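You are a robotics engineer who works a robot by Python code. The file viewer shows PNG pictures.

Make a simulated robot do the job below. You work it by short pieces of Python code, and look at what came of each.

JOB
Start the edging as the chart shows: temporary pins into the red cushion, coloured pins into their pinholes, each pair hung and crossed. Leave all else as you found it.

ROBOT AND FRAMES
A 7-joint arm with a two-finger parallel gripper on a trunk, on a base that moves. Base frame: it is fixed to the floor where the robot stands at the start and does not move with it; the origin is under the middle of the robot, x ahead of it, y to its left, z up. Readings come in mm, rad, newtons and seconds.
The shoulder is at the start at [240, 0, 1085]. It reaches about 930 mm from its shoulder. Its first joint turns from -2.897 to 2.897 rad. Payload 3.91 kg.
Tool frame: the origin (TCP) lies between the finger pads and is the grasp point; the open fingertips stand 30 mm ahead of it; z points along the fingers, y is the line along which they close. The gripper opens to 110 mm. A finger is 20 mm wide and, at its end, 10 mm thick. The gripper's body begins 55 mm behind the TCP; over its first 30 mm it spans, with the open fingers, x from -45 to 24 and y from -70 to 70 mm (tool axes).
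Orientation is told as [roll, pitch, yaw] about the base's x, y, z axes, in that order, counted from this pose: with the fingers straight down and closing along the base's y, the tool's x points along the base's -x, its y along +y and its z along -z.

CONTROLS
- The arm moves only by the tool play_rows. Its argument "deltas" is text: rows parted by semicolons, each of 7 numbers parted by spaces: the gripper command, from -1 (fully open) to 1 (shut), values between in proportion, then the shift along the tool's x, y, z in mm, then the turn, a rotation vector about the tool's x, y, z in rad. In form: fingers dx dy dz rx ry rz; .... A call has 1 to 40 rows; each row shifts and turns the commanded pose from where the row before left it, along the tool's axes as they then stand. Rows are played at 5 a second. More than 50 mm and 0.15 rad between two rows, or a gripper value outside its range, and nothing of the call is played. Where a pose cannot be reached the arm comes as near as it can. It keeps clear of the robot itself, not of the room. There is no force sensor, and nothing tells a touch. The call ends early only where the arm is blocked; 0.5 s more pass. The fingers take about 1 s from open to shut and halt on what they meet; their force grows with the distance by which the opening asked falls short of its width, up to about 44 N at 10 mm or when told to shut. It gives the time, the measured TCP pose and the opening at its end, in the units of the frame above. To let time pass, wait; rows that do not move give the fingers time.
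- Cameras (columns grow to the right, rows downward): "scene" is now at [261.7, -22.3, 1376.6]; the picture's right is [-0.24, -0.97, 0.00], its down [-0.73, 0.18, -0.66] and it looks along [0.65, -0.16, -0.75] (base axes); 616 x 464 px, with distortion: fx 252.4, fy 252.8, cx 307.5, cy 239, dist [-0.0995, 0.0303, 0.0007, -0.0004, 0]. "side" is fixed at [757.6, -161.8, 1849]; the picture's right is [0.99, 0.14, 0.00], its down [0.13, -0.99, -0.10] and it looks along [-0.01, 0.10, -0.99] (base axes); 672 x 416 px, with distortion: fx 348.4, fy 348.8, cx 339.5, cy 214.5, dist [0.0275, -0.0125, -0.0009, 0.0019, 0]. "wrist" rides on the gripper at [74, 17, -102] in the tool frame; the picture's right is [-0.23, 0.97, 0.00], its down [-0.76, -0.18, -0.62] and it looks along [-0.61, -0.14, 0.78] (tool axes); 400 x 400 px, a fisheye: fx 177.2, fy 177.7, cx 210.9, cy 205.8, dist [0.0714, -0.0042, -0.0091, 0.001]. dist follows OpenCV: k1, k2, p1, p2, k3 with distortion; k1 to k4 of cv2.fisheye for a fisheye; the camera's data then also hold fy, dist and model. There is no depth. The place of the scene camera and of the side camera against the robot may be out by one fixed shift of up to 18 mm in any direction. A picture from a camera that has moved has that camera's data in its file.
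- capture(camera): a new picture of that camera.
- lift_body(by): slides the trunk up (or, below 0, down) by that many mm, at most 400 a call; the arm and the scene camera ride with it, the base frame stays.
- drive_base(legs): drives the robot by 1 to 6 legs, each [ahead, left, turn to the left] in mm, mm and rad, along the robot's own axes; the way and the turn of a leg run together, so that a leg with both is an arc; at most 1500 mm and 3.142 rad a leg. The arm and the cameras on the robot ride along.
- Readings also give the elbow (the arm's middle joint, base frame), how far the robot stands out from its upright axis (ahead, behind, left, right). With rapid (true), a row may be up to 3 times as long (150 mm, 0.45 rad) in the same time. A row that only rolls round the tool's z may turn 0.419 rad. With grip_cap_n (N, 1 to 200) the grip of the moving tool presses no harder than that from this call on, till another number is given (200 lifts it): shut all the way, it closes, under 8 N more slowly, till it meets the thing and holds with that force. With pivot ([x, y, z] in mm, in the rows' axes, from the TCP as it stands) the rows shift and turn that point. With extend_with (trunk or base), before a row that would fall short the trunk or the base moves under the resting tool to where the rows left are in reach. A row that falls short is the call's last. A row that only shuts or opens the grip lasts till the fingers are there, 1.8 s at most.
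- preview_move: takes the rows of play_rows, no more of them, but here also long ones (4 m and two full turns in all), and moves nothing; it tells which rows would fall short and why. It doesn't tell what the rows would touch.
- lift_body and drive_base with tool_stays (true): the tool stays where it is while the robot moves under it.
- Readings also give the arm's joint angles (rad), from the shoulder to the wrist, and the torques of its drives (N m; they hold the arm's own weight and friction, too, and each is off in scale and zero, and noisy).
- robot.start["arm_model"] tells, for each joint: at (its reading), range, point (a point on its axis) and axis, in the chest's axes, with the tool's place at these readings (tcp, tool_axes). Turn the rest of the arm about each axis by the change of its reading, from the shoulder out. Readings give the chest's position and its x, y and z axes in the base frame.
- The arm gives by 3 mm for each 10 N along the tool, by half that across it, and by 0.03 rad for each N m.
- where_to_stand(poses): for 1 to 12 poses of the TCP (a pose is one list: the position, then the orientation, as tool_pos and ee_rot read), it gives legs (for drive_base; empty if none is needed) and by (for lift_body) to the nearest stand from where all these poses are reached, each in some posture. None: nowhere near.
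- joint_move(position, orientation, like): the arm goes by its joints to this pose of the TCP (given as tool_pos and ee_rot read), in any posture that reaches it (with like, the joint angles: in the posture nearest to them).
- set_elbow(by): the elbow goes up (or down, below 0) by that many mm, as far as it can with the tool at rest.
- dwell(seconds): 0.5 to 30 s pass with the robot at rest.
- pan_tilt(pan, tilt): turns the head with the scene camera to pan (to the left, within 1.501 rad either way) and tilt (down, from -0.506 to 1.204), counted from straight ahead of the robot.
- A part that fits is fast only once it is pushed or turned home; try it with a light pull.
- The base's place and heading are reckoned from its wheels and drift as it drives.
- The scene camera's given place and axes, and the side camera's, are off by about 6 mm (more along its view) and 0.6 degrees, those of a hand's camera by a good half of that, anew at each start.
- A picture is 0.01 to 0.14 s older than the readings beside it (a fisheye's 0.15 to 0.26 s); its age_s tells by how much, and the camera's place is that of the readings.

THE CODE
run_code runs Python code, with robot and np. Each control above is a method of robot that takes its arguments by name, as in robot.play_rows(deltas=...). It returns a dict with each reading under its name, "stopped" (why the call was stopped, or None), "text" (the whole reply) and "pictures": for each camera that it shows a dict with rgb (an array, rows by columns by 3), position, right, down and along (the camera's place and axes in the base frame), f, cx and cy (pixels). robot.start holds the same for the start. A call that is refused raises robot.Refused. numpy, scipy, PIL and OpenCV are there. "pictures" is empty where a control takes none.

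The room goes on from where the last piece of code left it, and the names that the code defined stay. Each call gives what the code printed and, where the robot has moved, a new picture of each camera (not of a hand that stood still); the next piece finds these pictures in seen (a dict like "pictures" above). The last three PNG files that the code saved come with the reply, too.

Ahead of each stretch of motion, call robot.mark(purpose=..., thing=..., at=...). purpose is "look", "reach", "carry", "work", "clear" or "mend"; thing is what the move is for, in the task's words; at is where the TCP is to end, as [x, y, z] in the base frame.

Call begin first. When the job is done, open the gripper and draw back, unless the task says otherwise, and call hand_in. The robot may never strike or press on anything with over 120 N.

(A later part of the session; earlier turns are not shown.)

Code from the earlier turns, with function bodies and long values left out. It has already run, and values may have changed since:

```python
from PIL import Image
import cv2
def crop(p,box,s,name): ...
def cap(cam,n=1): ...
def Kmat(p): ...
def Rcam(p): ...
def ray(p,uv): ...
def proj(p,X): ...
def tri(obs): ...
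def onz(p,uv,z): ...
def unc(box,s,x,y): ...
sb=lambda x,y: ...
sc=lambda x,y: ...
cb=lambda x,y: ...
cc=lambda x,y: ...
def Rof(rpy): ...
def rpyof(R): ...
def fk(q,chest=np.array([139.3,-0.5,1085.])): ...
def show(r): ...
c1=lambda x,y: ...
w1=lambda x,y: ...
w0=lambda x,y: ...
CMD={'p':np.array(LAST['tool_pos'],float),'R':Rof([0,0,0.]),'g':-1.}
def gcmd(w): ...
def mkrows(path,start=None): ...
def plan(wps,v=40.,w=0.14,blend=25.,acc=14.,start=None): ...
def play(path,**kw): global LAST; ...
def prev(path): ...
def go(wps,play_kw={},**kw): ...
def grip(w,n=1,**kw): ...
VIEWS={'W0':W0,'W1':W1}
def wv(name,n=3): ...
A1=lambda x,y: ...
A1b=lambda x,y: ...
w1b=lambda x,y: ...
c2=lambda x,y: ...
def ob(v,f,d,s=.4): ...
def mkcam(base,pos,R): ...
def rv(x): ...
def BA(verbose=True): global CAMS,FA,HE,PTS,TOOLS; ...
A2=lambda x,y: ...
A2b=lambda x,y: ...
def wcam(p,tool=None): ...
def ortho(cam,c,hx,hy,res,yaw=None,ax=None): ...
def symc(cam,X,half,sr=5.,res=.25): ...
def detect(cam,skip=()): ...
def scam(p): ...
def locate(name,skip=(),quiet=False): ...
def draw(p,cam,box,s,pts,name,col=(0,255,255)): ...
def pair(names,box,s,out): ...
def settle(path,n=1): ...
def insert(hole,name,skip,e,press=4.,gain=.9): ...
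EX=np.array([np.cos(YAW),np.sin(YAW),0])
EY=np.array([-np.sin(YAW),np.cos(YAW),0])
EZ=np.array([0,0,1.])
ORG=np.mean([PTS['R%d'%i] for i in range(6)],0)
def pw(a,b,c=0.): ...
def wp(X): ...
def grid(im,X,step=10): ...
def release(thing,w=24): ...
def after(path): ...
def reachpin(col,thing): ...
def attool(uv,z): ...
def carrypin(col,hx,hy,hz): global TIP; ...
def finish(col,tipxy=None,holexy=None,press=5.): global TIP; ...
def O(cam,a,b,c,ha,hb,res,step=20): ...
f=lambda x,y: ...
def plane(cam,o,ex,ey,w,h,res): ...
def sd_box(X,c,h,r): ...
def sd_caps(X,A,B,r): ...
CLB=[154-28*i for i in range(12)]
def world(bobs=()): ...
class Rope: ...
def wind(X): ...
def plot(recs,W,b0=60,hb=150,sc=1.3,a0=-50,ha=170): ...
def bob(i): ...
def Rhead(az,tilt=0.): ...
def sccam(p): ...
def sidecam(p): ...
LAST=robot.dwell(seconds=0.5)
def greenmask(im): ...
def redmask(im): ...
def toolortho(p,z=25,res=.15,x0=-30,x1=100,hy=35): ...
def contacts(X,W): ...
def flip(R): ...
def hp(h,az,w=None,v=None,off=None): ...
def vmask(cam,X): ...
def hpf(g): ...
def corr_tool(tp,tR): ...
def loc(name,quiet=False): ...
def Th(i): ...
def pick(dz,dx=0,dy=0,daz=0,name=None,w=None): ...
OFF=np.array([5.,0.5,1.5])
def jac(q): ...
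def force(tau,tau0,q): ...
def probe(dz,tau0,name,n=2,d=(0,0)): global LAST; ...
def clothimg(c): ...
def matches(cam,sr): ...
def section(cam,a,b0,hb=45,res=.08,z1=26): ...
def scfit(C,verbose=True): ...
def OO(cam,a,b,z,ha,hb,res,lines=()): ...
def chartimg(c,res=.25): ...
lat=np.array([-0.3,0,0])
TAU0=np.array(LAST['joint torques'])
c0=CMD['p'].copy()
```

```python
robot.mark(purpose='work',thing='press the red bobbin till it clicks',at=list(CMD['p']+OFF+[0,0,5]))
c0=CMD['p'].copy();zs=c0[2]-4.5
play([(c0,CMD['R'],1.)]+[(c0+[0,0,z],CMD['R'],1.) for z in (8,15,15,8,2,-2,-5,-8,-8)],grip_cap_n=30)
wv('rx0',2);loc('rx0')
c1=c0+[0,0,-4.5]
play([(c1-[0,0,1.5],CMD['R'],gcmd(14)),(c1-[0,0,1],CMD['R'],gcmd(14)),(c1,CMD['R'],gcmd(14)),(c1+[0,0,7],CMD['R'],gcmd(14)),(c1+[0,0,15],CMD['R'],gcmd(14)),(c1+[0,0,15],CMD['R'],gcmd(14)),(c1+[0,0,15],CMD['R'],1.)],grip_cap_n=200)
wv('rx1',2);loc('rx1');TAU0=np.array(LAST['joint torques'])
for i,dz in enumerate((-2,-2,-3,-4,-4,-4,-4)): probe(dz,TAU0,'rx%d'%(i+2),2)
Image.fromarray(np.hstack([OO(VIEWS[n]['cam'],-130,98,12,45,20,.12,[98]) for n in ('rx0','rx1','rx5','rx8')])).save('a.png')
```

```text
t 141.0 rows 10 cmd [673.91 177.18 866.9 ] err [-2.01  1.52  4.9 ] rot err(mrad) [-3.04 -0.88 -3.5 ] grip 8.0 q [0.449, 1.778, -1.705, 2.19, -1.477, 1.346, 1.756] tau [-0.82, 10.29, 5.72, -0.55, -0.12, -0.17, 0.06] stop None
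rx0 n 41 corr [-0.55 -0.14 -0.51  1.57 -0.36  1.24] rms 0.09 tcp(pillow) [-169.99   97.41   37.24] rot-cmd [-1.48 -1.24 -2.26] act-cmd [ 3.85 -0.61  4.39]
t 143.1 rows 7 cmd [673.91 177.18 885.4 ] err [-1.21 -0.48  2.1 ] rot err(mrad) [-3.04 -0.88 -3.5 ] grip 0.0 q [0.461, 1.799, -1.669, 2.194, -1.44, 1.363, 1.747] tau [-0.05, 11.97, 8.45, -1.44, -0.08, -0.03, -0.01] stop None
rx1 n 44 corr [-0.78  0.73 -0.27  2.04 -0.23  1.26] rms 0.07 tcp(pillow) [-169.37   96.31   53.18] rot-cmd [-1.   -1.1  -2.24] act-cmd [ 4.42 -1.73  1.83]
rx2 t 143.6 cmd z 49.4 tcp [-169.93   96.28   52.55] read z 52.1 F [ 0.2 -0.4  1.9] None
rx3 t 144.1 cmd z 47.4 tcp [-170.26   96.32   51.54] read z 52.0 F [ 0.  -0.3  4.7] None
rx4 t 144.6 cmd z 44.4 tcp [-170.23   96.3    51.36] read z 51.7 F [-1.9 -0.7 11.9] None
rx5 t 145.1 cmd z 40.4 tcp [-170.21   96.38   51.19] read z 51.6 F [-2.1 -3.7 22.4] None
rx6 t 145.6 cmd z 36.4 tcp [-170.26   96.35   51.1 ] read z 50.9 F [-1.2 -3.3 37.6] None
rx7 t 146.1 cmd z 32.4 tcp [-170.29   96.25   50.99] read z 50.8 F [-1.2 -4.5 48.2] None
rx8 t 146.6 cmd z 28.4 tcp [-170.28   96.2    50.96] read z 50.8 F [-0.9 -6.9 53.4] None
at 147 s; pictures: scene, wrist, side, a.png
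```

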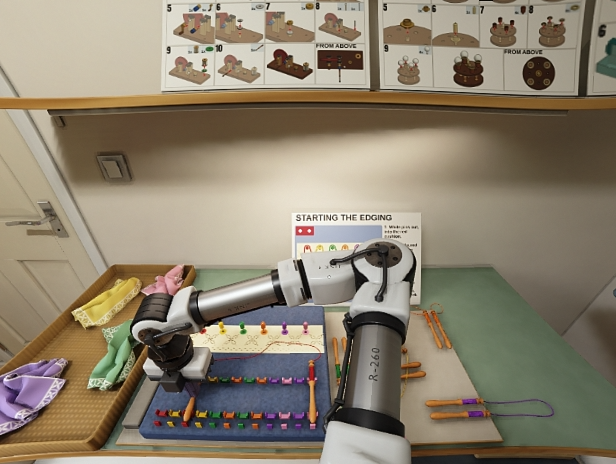

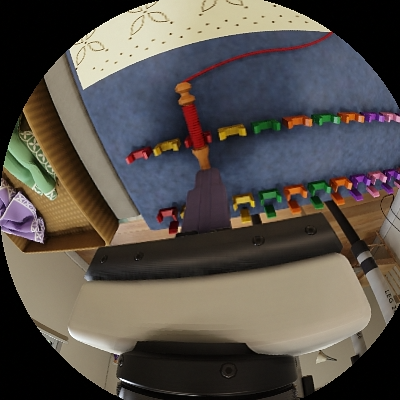

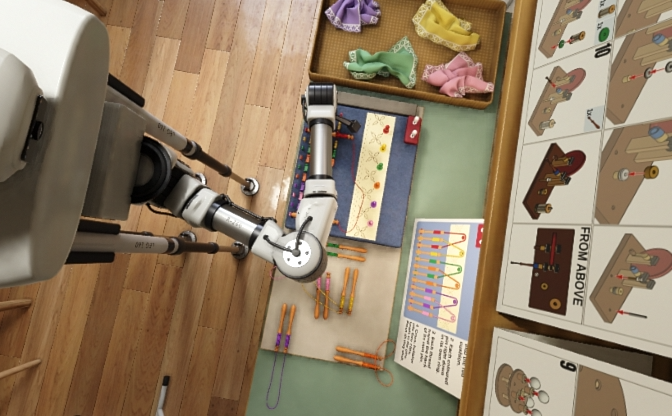

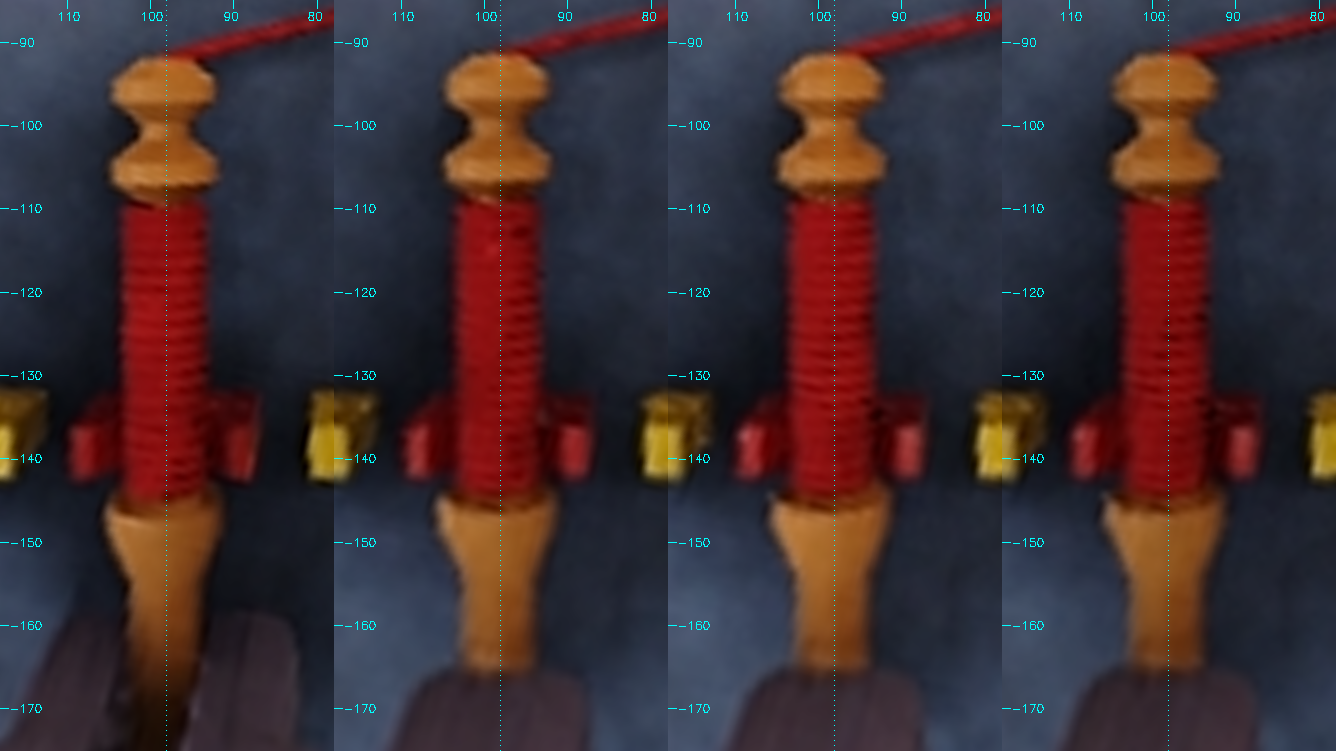

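```python
robot.mark(purpose='work',thing='light pull on the red bobbin to check the clip',at=list(c1+OFF+[0,0,4]))
c0=CMD['p'].copy();c1=c1+[0,0.7,0]
play([(c0+[0,0,12],CMD['R'],1.),(c1+[0,0,17],CMD['R'],1.),(c1+[0,0,17],CMD['R'],gcmd(14)),(c1+[0,0,10],CMD['R'],gcmd(14)),(c1+[0,0,3],CMD['R'],gcmd(14)),(c1+[0,0,1],CMD['R'],gcmd(14))])
play([(c1+[0,0,1],CMD['R'],gcmd(14)),(c1+[0,0,1],CMD['R'],1.)],grip_cap_n=1)
wv('ry0',2);loc('ry0');TAU0=np.array(LAST['joint torques'])
for i in range(1,7): probe(.5,TAU0,'ry%d'%i,2)
Image.fromarray(np.hstack([OO(VIEWS[n]['cam'],-130,98,12,45,20,.12,[98]) for n in ('ry0','ry2','ry4','ry6')])).save('a.png')
```

```text
t 148.5 rows 6 cmd [673.91 177.88 871.4 ] err [-2.31  1.02  1.5 ] rot err(mrad) [-1.88  3.08 -1.49] grip 14.0 q [0.452, 1.768, -1.698, 2.19, -1.48, 1.354, 1.754] tau [-0.01, 11.9, 8.55, -1.17, -0.13, -0.08, -0.01] stop None
t 150.2 rows 2 cmd [673.91 177.88 871.4 ] err [-2.41  1.12  1.2 ] rot err(mrad) [-1.88  3.08 -1.49] grip 8.2 q [0.452, 1.768, -1.7, 2.19, -1.48, 1.354, 1.754] tau [0.0, 12.1, 8.51, -1.15, -0.06, -0.01, 0.01] stop None
ry0 n 41 corr [ 0.2  -0.39 -0.56  1.83 -1.87 -0.29] rms 0.09 tcp(pillow) [-169.63   97.49   37.98] rot-cmd [-0.05  1.2  -1.78] act-cmd [ 4.21 -1.25  0.62]
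ry1 t 150.7 cmd z 37.9 tcp [-169.64   97.49   37.99] read z 40.2 F [ 0.2  1.  -1.1] None
ry2 t 151.2 cmd z 38.4 tcp [-169.61   97.46   39.03] read z 40.1 F [ 0.2  0.9 -1.3] None
ry3 t 151.7 cmd z 38.9 tcp [-169.59   97.44   40.08] read z 40.1 F [-0.1 -0.2  0.2] None
ry4 t 152.2 cmd z 39.4 tcp [-168.97   97.49   40.75] read z 42.2 F [-0.3  0.1 -0.2] None
ry5 t 152.7 cmd z 39.9 tcp [-168.61   97.42   41.06] read z 42.2 F [ 0.  -0.1 -0.1] None
ry6 t 153.2 cmd z 40.4 tcp [-168.59   97.41   41.06] read z 42.4 F [ 0.1  0.8 -1.1] None
at 153 s; pictures: scene, wrist, side, a.png
```

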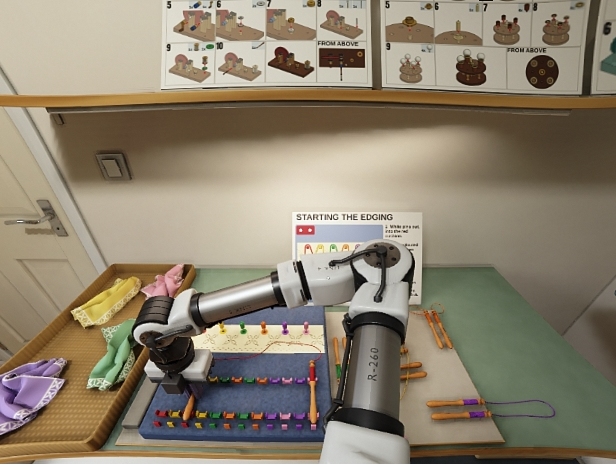

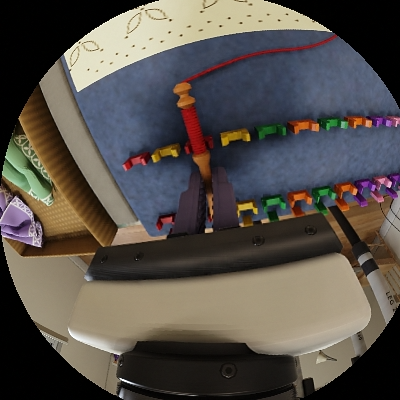

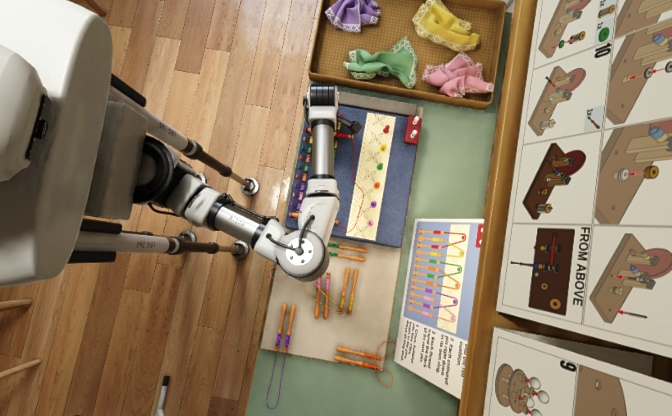

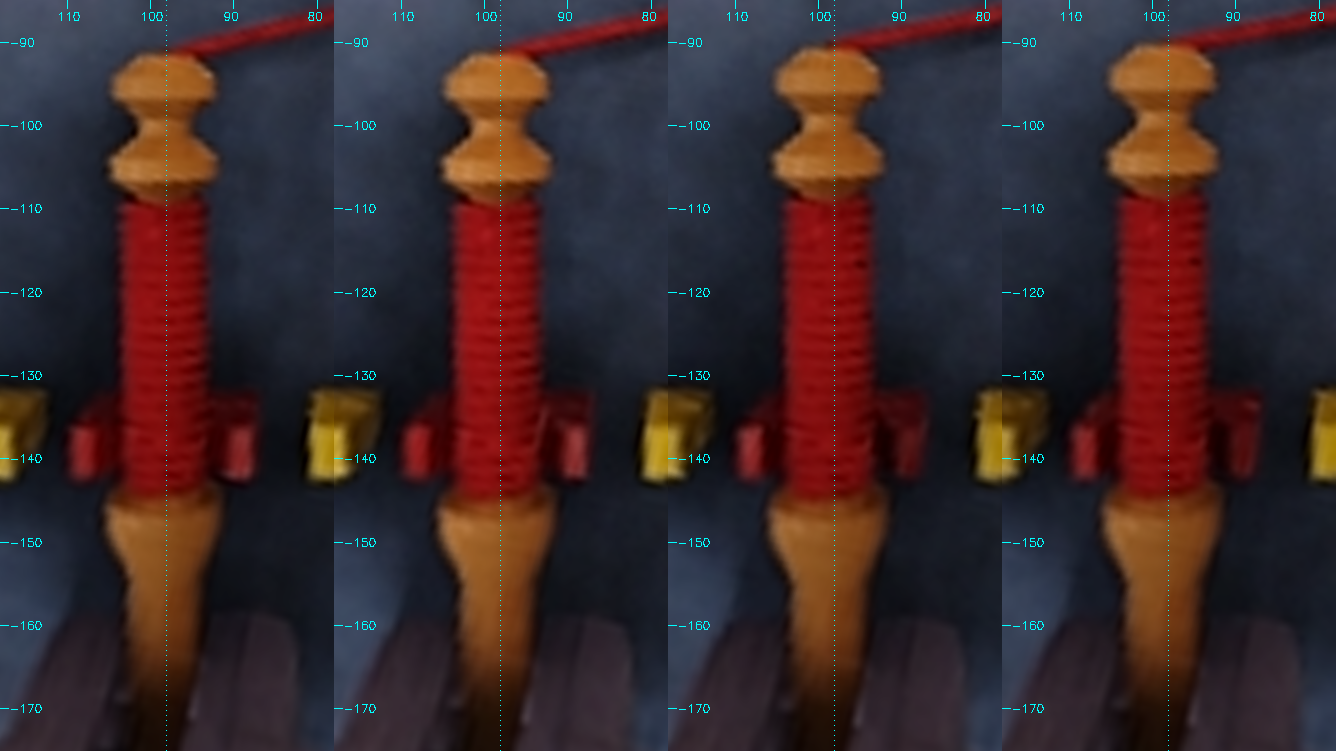

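```python
robot.mark(purpose='work',thing='press the red bobbin home',at=list(c1+OFF))
c0=CMD['p'].copy();c1=c0+[-0.4,0,-4.3]
play([(c0,CMD['R'],1.)]+[(c1+[0,0,z],CMD['R'],1.) for z in (12,19,19,12,6,2,-1,-4.5,-4.5)],grip_cap_n=30)
wv('rz0',2);loc('rz0')
def letgo(thing,press=4.5,w=14.5,up=22):
    c=CMD['p']+[0,0,press];R=CMD['R'].copy();robot.mark(purpose='clear',thing=thing,at=list(c+OFF+[0,0,up]))
    play([(c-[0,0,2],R,gcmd(w)),(c-[0,0,1.5],R,gcmd(w)),(c-[0,0,1],R,gcmd(w)),(c+[0,0,6],R,gcmd(w)),(c+[0,0,up],R,gcmd(w))])
letgo('red bobbin in its clip')
wv('rz1',2);loc('rz1')
HT=np.array([77.7,-0.7,27.5]);OFF=np.array([5.,0.,1.3])
g=hp((-91.4,CLB[11]+.3,12),0)[0]
robot.mark(purpose='reach',thing='resting red bobbin',at=list(g+OFF))
play(settle(plan([(CMD['p']+[0,-15,12],None,17),(g+[0,15,34],None,17),(g+[0,0,14],None,17,12)],blend=15)))
p=wv('rc1',4);cam,(tp,tR)=loc('rc1')
Image.fromarray(np.hstack([OO(VIEWS[n]['cam'],-130,98,12,45,20,.12,[98]) for n in ('rz0','rz1')]+[OO(cam,-130,-154,12,45,20,.12,[-154])])).save('a.png')
Image.fromarray(np.hstack([OO(cam,-160,98,z,75,35,.18,[98]) for z in (12,16)])).save('b.png')
crop(p,(0,130,110,260),9,'c.png')
```

```text
t 155.3 rows 10 cmd [673.51 177.88 865.6 ] err [-1.81 -0.38  6.3 ] rot err(mrad) [ 0.12  3.   -2.5 ] grip 8.0 q [0.449, 1.768, -1.703, 2.187, -1.482, 1.351, 1.754] tau [-0.68, 9.17, 3.35, -0.45, -0.34, -0.48, 0.02] stop None
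rz0 n 41 corr [ 0.26  1.43 -0.06  0.75 -2.3   0.3 ] rms 0.08 tcp(pillow) [-169.39   97.81   37.78] rot-cmd [ 0.87  0.7  -2.19] act-cmd [ 4.87 -0.93  6.22]
t 156.7 rows 5 cmd [673.51 177.88 892.1 ] err [-1.61 -0.18  0.4 ] rot err(mrad) [ 0.12  3.   -1.5 ] grip 14.6 q [0.461, 1.796, -1.655, 2.19, -1.431, 1.374, 1.745] tau [0.03, 11.78, 8.47, -1.59, -0.05, 0.05, -0.05] stop None
rz1 n 44 corr [-0.05  1.33 -1.15  1.96 -2.27 -0.31] rms 0.07 tcp(pillow) [-169.5    97.92   57.3 ] rot-cmd [ 2.08  0.73 -1.8 ] act-cmd [ 4.76 -0.82 -0.76]
t 159.4 rows 12 cmd [663.81 -75.08 886.25] err [-3.91  0.38  1.45] rot err(mrad) [ 0.12  3.   -1.5 ] grip 17.0 q [1.302, 1.768, -1.616, 2.461, -1.48, 1.389, 1.185] tau [-0.46, 10.73, 7.6, -0.82, -0.05, 0.01, 0.03] stop None
rc1 n 53 corr [ 1.26  0.55 -0.36  1.51 -1.2  -1.  ] rms 0.09 tcp(pillow) [-170.29 -155.49   53.28] rot-cmd [ 1.63  1.8  -2.49] act-cmd [ 3.77 -1.04  1.08]
at 159 s; pictures: scene, wrist, side, a.png, b.png, c.png
```

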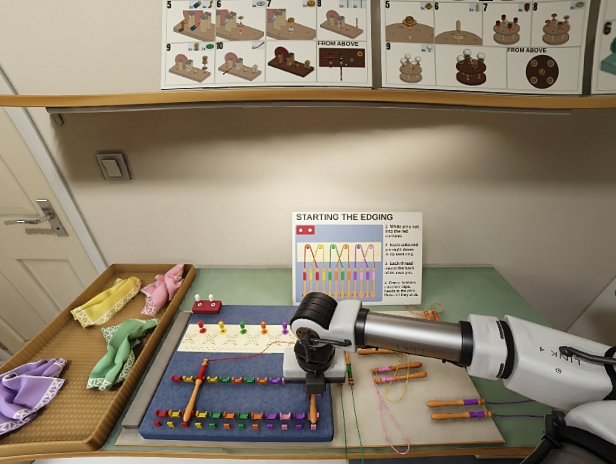

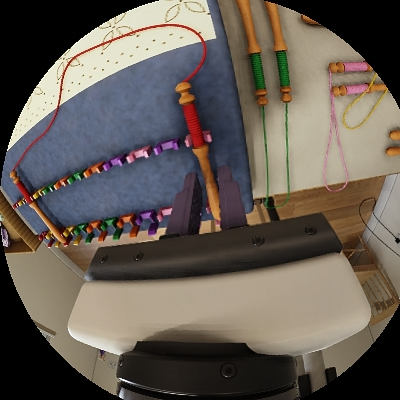

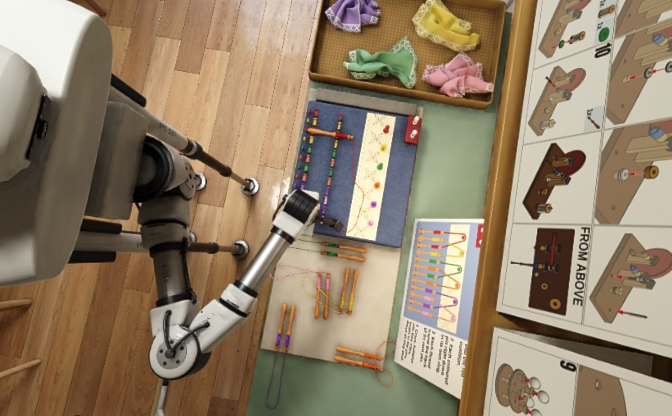

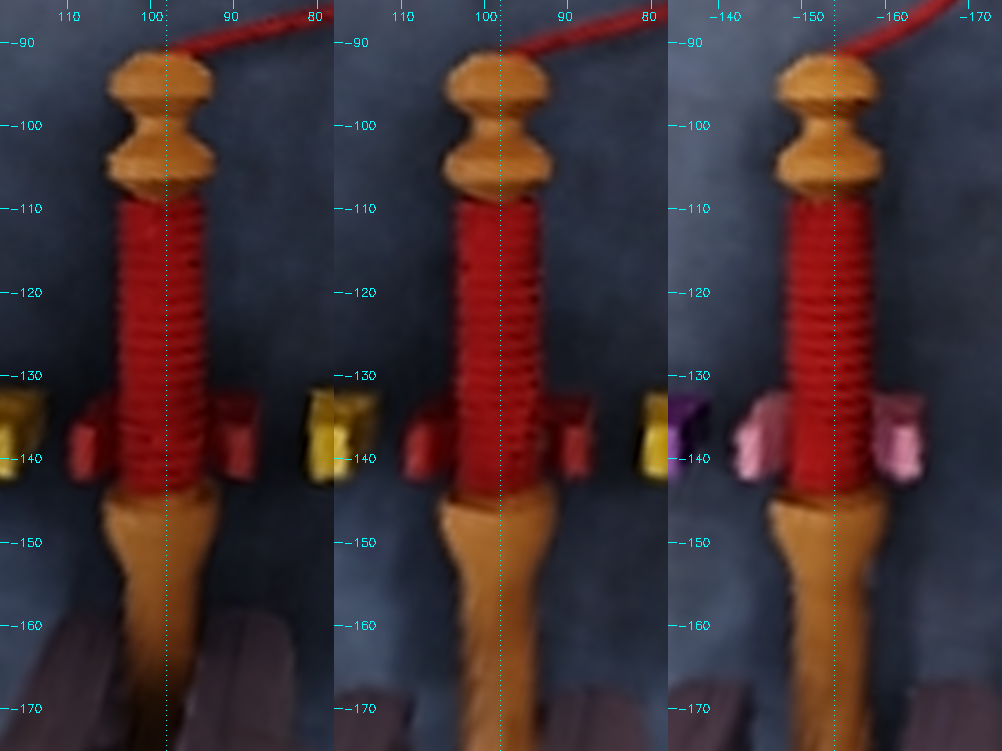

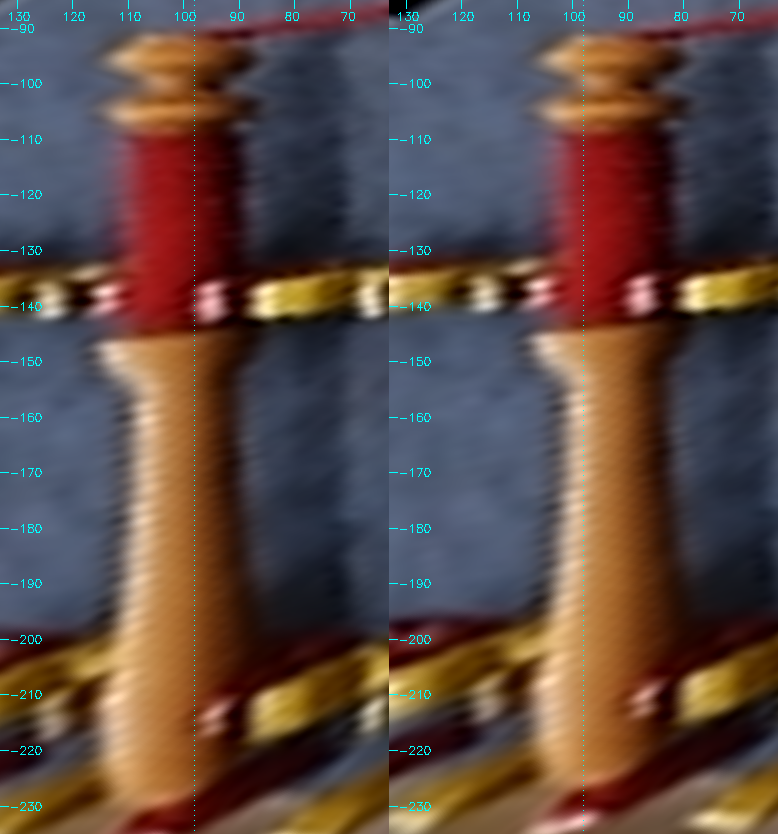

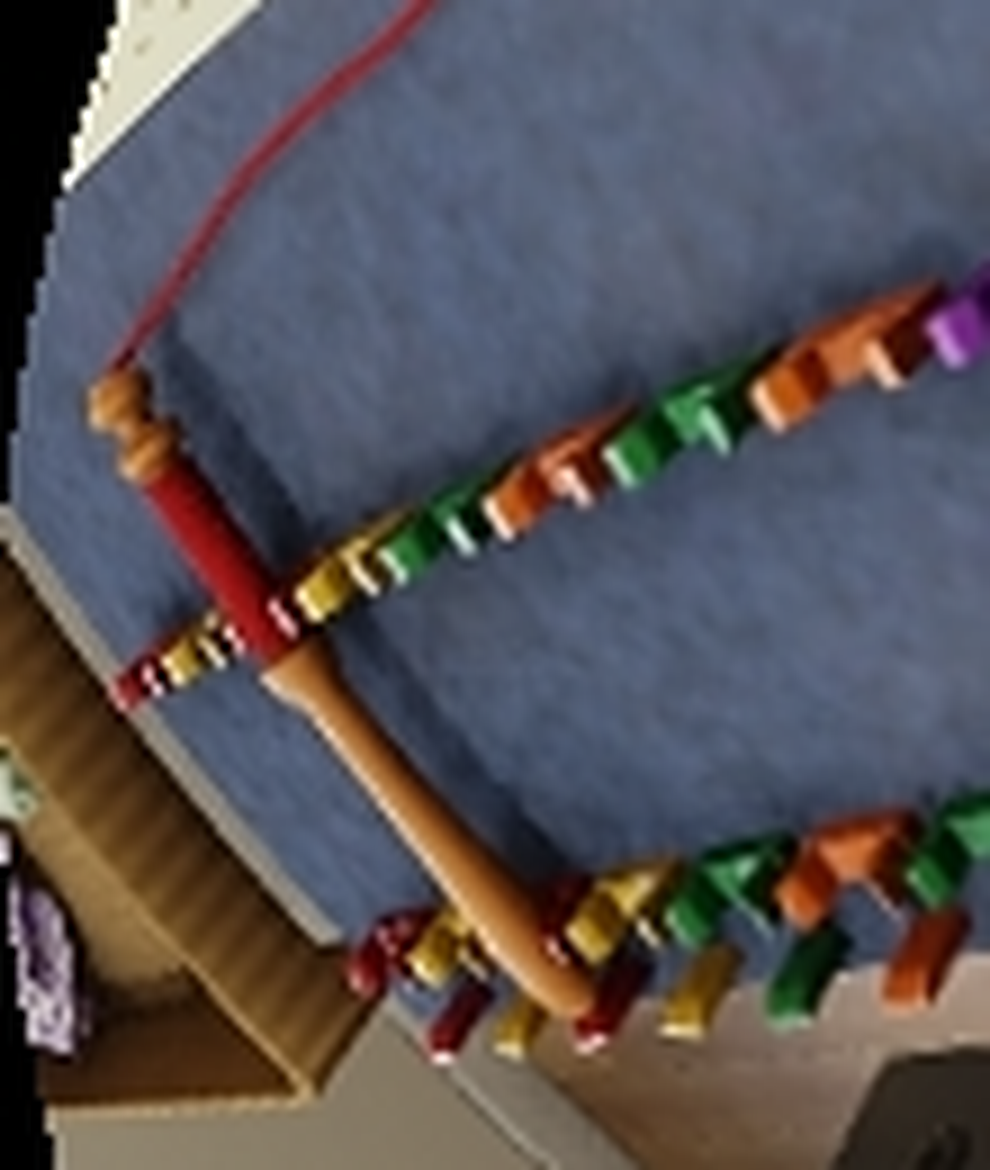

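```python
def Th(i): return np.array([-91.6,CLB[i]+.3,12.5])
C=cap('scene',4);sc_=scfit(C)
im=np.vstack([O(c,-60,-30,1,60,180,.3,20) for c in (cam,sc_)]);Image.fromarray(im).save('a.png')
X0=[Th(2),(-88,75,4),(-82,45,1),(-72,10,1),(-58,-20,1),(-38,-45,1),(-33,-70,1),(-34,-110,1),(-36,-145,1),(-48,-170,1),(-70,-176,3),Th(11)]
print(np.linalg.norm(np.diff(np.array(X0),axis=0),axis=1).sum())
def trial(X0,path,W,pars=((16,.5),(22,.9),(22,.4),(30,.7)),b0=100,out='b.png',L=335,show=True,hb=130):
    ims=[];res=[]
    for ell,mu in pars:
        R=Rope(X0,ell,mu,L);rec=[];R.move([X0[-1]]+list(path),W,rec=rec);res.append(R)
        print(ell,mu,wind(R.X),'max a %.0f'%R.X[:,0].max(),'max z %.0f'%R.X[8:-8,2].max(),'crossings',[(int(R.X[i,1])) for i in range(R.N) if R.X[i,0]*R.X[i+1,0]<0]);ims.append(plot(rec,W,b0=b0,hb=hb,sc=1.3,a0=-25,ha=140))
    if show: Image.fromarray(np.hstack(ims)).save(out)
    return res
W=world([bob(2)])
pathR=[(-88,-150,70),(-75,-20,230),(-60,100,300),(10,114,245),(42,122,180),(38,165,150),(-10,175,100),(-60,165,55),(-90,155,35),Th(0)]
_=trial(X0,pathR,W)
```

```text
scene fit 16 [ 0.68 -0.09 -0.16  0.29  0.67  0.15] 0.06334543481173763
340.978330617348
16 0.5 [1, 0, 0, 0, 0, 0] max a 40 max z 1 crossings [105, 168]
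22 0.9 [1, 0, 0, 0, 0, 0] max a 46 max z 1 crossings [98, 170]
22 0.4 [1, 0, 0, 0, 0, 0] max a 47 max z 1 crossings [100, 180]
30 0.7 [1, 0, 0, 0, 0, 0] max a 52 max z 1 crossings [104, 177]
at 159 s; pictures: a.png, b.png
```

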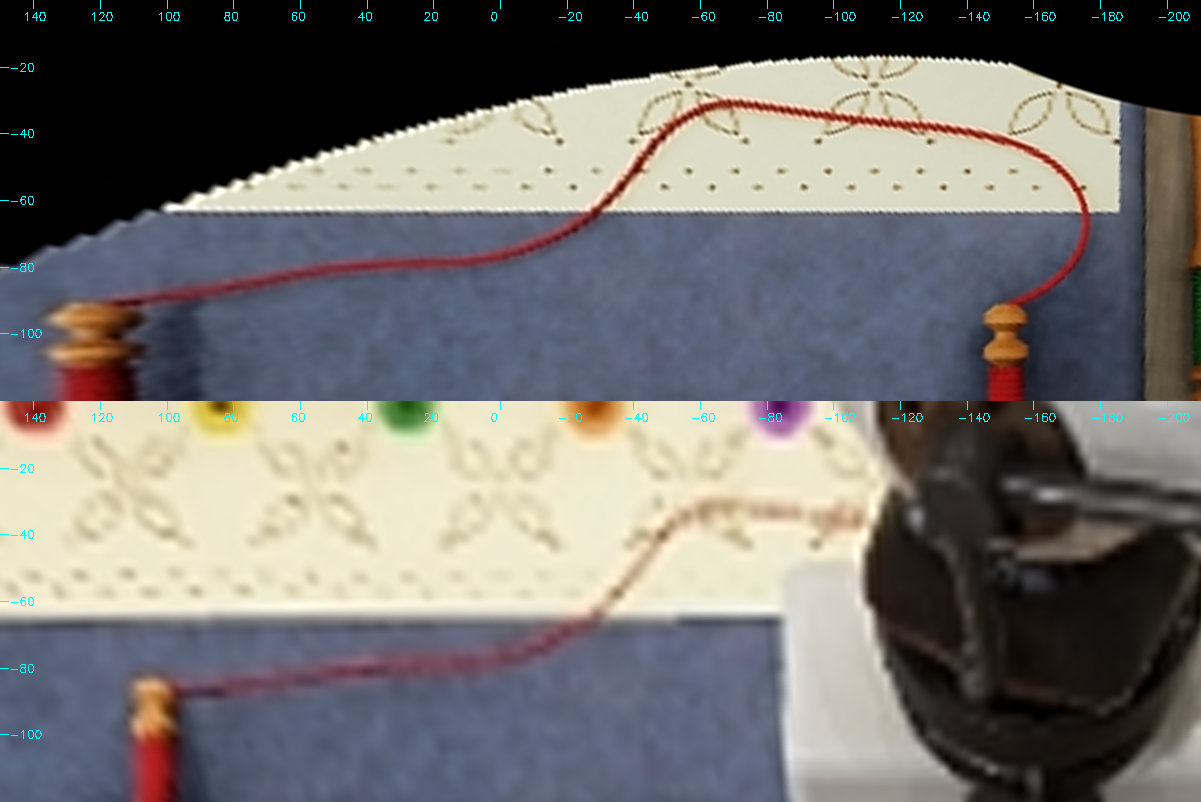

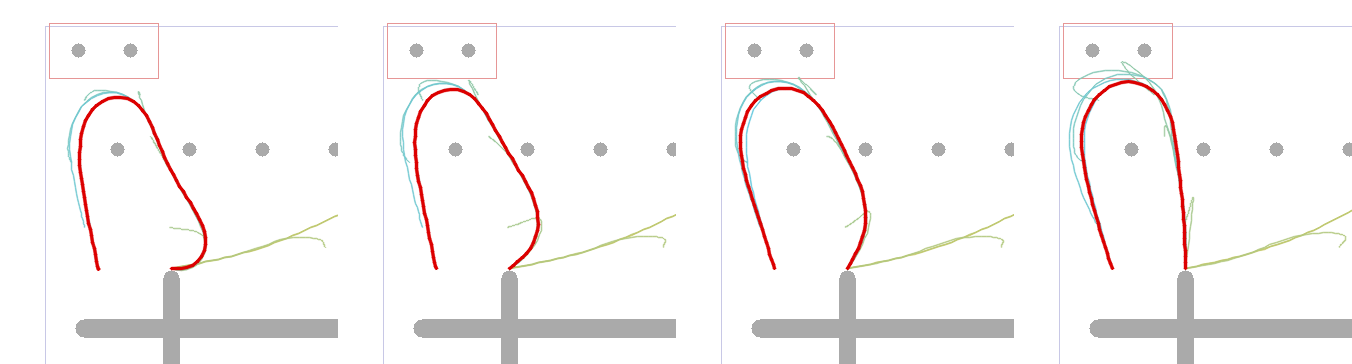

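```python
d=pw(-169.0,-153.9,39.3)-tp;dt=CMD['R'].T@d;print(dt)
pick(dt[2],dt[0],dt[1],name='rc2')
HT=np.array([77.5,-0.6,27.]);OFF=np.array([4.5,-0.5,1.2])
robot.mark(purpose='carry',thing='red thread round the back of the red pin',at=list(hp(Th(0),0)[0]+OFF))
pa=settle(plan([hp((-91,-153,70),0,None,20),hp((-75,-20,230),0,None,35),hp((-58,112,300),0,None,28)],blend=45),3);prev(pa)
play(pa)
p=wv('rc3');cam,(tp,tR)=loc('rc3');print(wp(tp+tR@HT))
C=cap('scene',4);crop(C,(90,130,350,450),4,'b.png');crop(p,(60,0,340,200),4.5,'c.png')
```

```text
[ 1.29 -1.59 13.98]
t 161.4 rows 4 cmd [665.16 -73.55 872.27] err [-1.36  0.95  3.83] rot err(mrad) [-2.8   5.11 -2.49] grip 8.0 q [1.279, 1.756, -1.658, 2.45, -1.518, 1.379, 1.199] tau [-1.46, 10.14, 7.48, -0.43, 0.09, -0.6, 0.02] stop None
every row is in reach
t 165.5 rows 20 cmd [ 708.28  189.7  1159.85] err [-0.58  1.6   2.55] rot err(mrad) [-1.8   5.07 -2.49] grip 7.8 q [0.41, 2.025, -1.171, 1.761, -1.028, 1.838, 1.557] tau [0.36, 12.45, 8.13, -3.74, -0.03, -0.04, -0.02] stop None
rc3 n 77 corr [-0.8  -0.44 -0.81  1.05 -0.75 -0.17] rms 0.06 tcp(pillow) [-134.94  111.1   327.52] rot-cmd [-0.75  4.33 -2.66] act-cmd [ 5.05 -0.82  1.73]
[-57.56 111.47 300.19]
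at 167 s; pictures: scene, wrist, side, a.png, b.png, c.png
```

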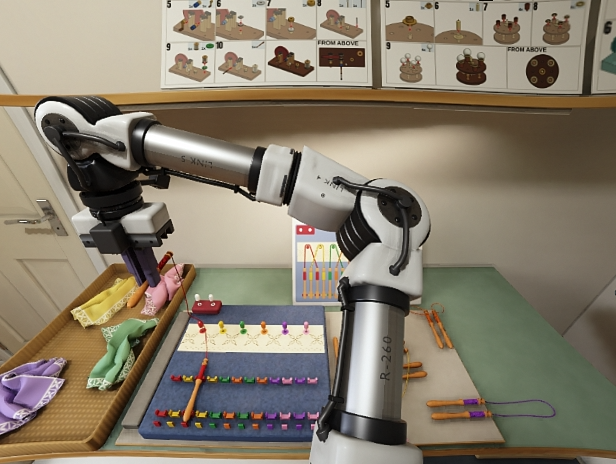

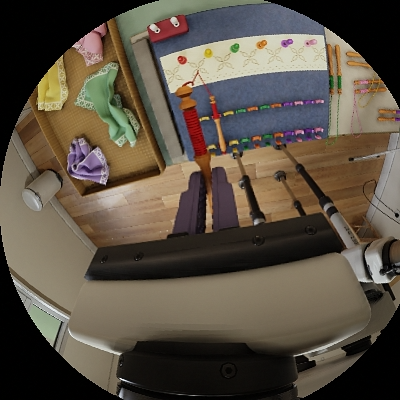

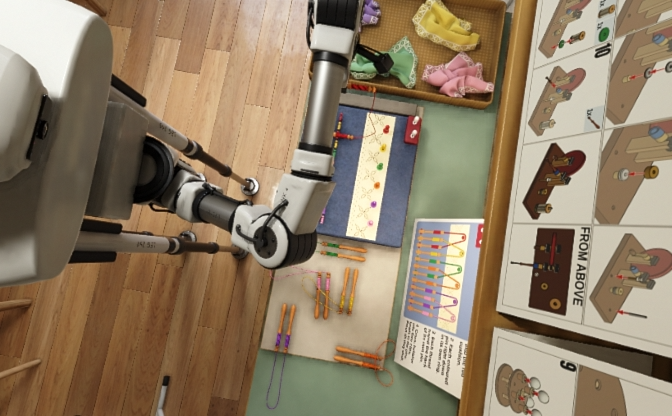

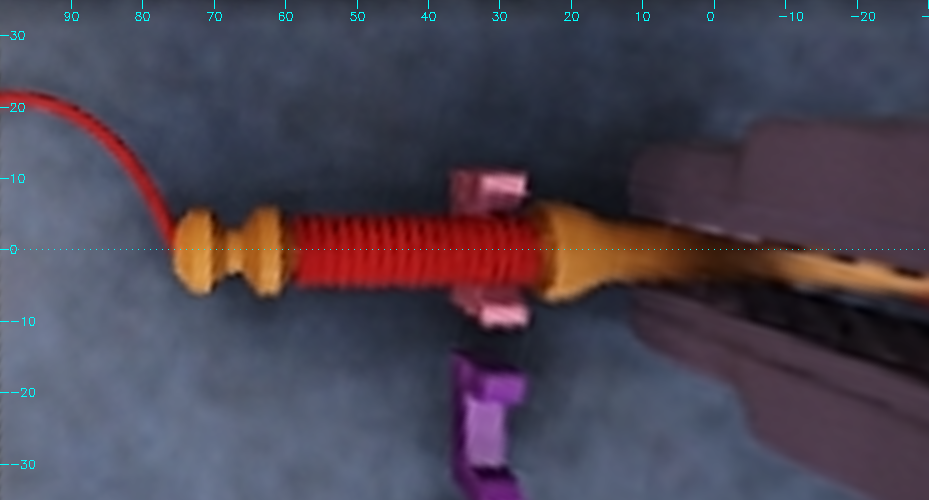

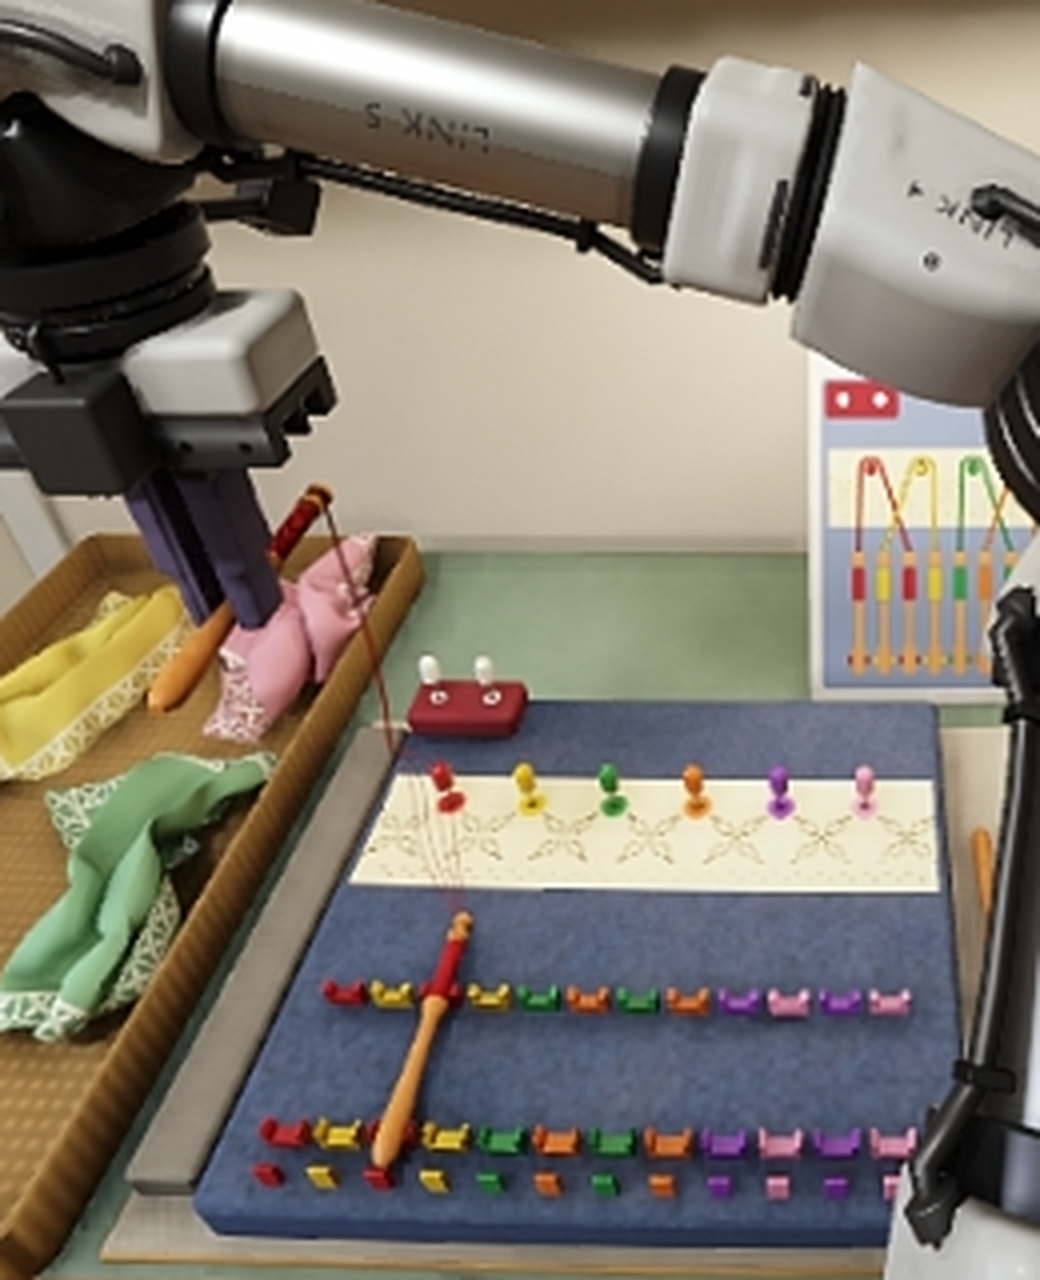

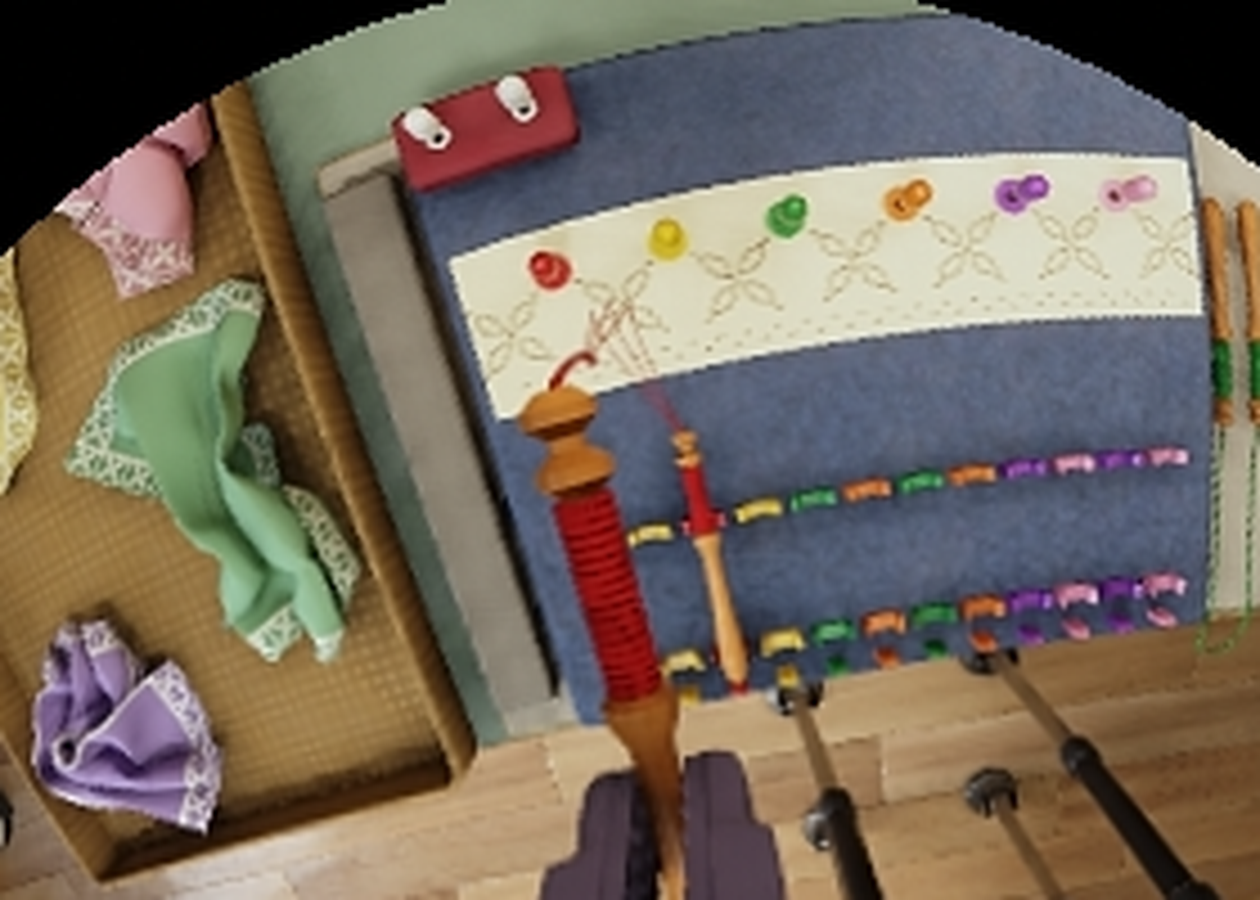

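```python
LAST=robot.dwell(seconds=2)
p=wv('rc4',1);cam,(tp,tR)=loc('rc4');C=cap('scene',1);sc_=scfit(C);S=cap('side',1)
HT=np.array([76.,-0.4,27.5]);H=wp(tp+tR@HT);print(H)
def toW(X): return ORG+X[:,:1]*EX+X[:,1:2]*EY+X[:,2:]*EZ
def overlay(c,box,s,curves):
    im=np.array(Image.fromarray(c['rgb']).crop(box).resize((int((box[2]-box[0])*s),int((box[3]-box[1])*s)),Image.LANCZOS))
    for X,col in zip(curves,((0,255,255),(0,255,0),(255,0,255),(0,0,255))):
        for u,v in proj(c,toW(X))[::2]: cv2.circle(im,(int((u-box[0]+.5)*s),int((v-box[1]+.5)*s)),1,col,-1)
    return im
cur=[]
for ell,L in ((22,345),(30,345),(40,345)):
    R=Rope([Th(2),Th(2)+[45,3,0],Th(2)+[55,6,60],H],ell,.2,L)
    for i in range(60): R.step(Th(2),H,W,c=.01)
    cur.append(R.X);print(ell,R.X[:,0].max(),R.X[:,2].min())
Image.fromarray(np.hstack([overlay(sc_,(150,240,230,380),8,cur),overlay(cam,(170,40,226,110),16,cur)[:1120]])).save('a.png')
crop(S,(320,70,400,160),10,'b.png')
```

```text
rc4 n 78 corr [-0.89 -0.48 -0.8   0.93 -0.99 -0.26] rms 0.07 tcp(pillow) [-135.03  111.05  327.53] rot-cmd [-0.87  4.09 -2.75] act-cmd [ 4.95 -0.86  1.73]
scene fit 19 [ 1.01 -0.25 -0.08  0.51  1.37  0.1 ] 0.0628108306969879
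[-59.15 111.22 299.72]
22 -36.19715947668793 0.9273895514505685
30 -33.58270903501682 0.9333014089782624
40 -28.29262474358438 4.384866761325069
at 171 s; pictures: scene, wrist, side, a.png, b.png
```

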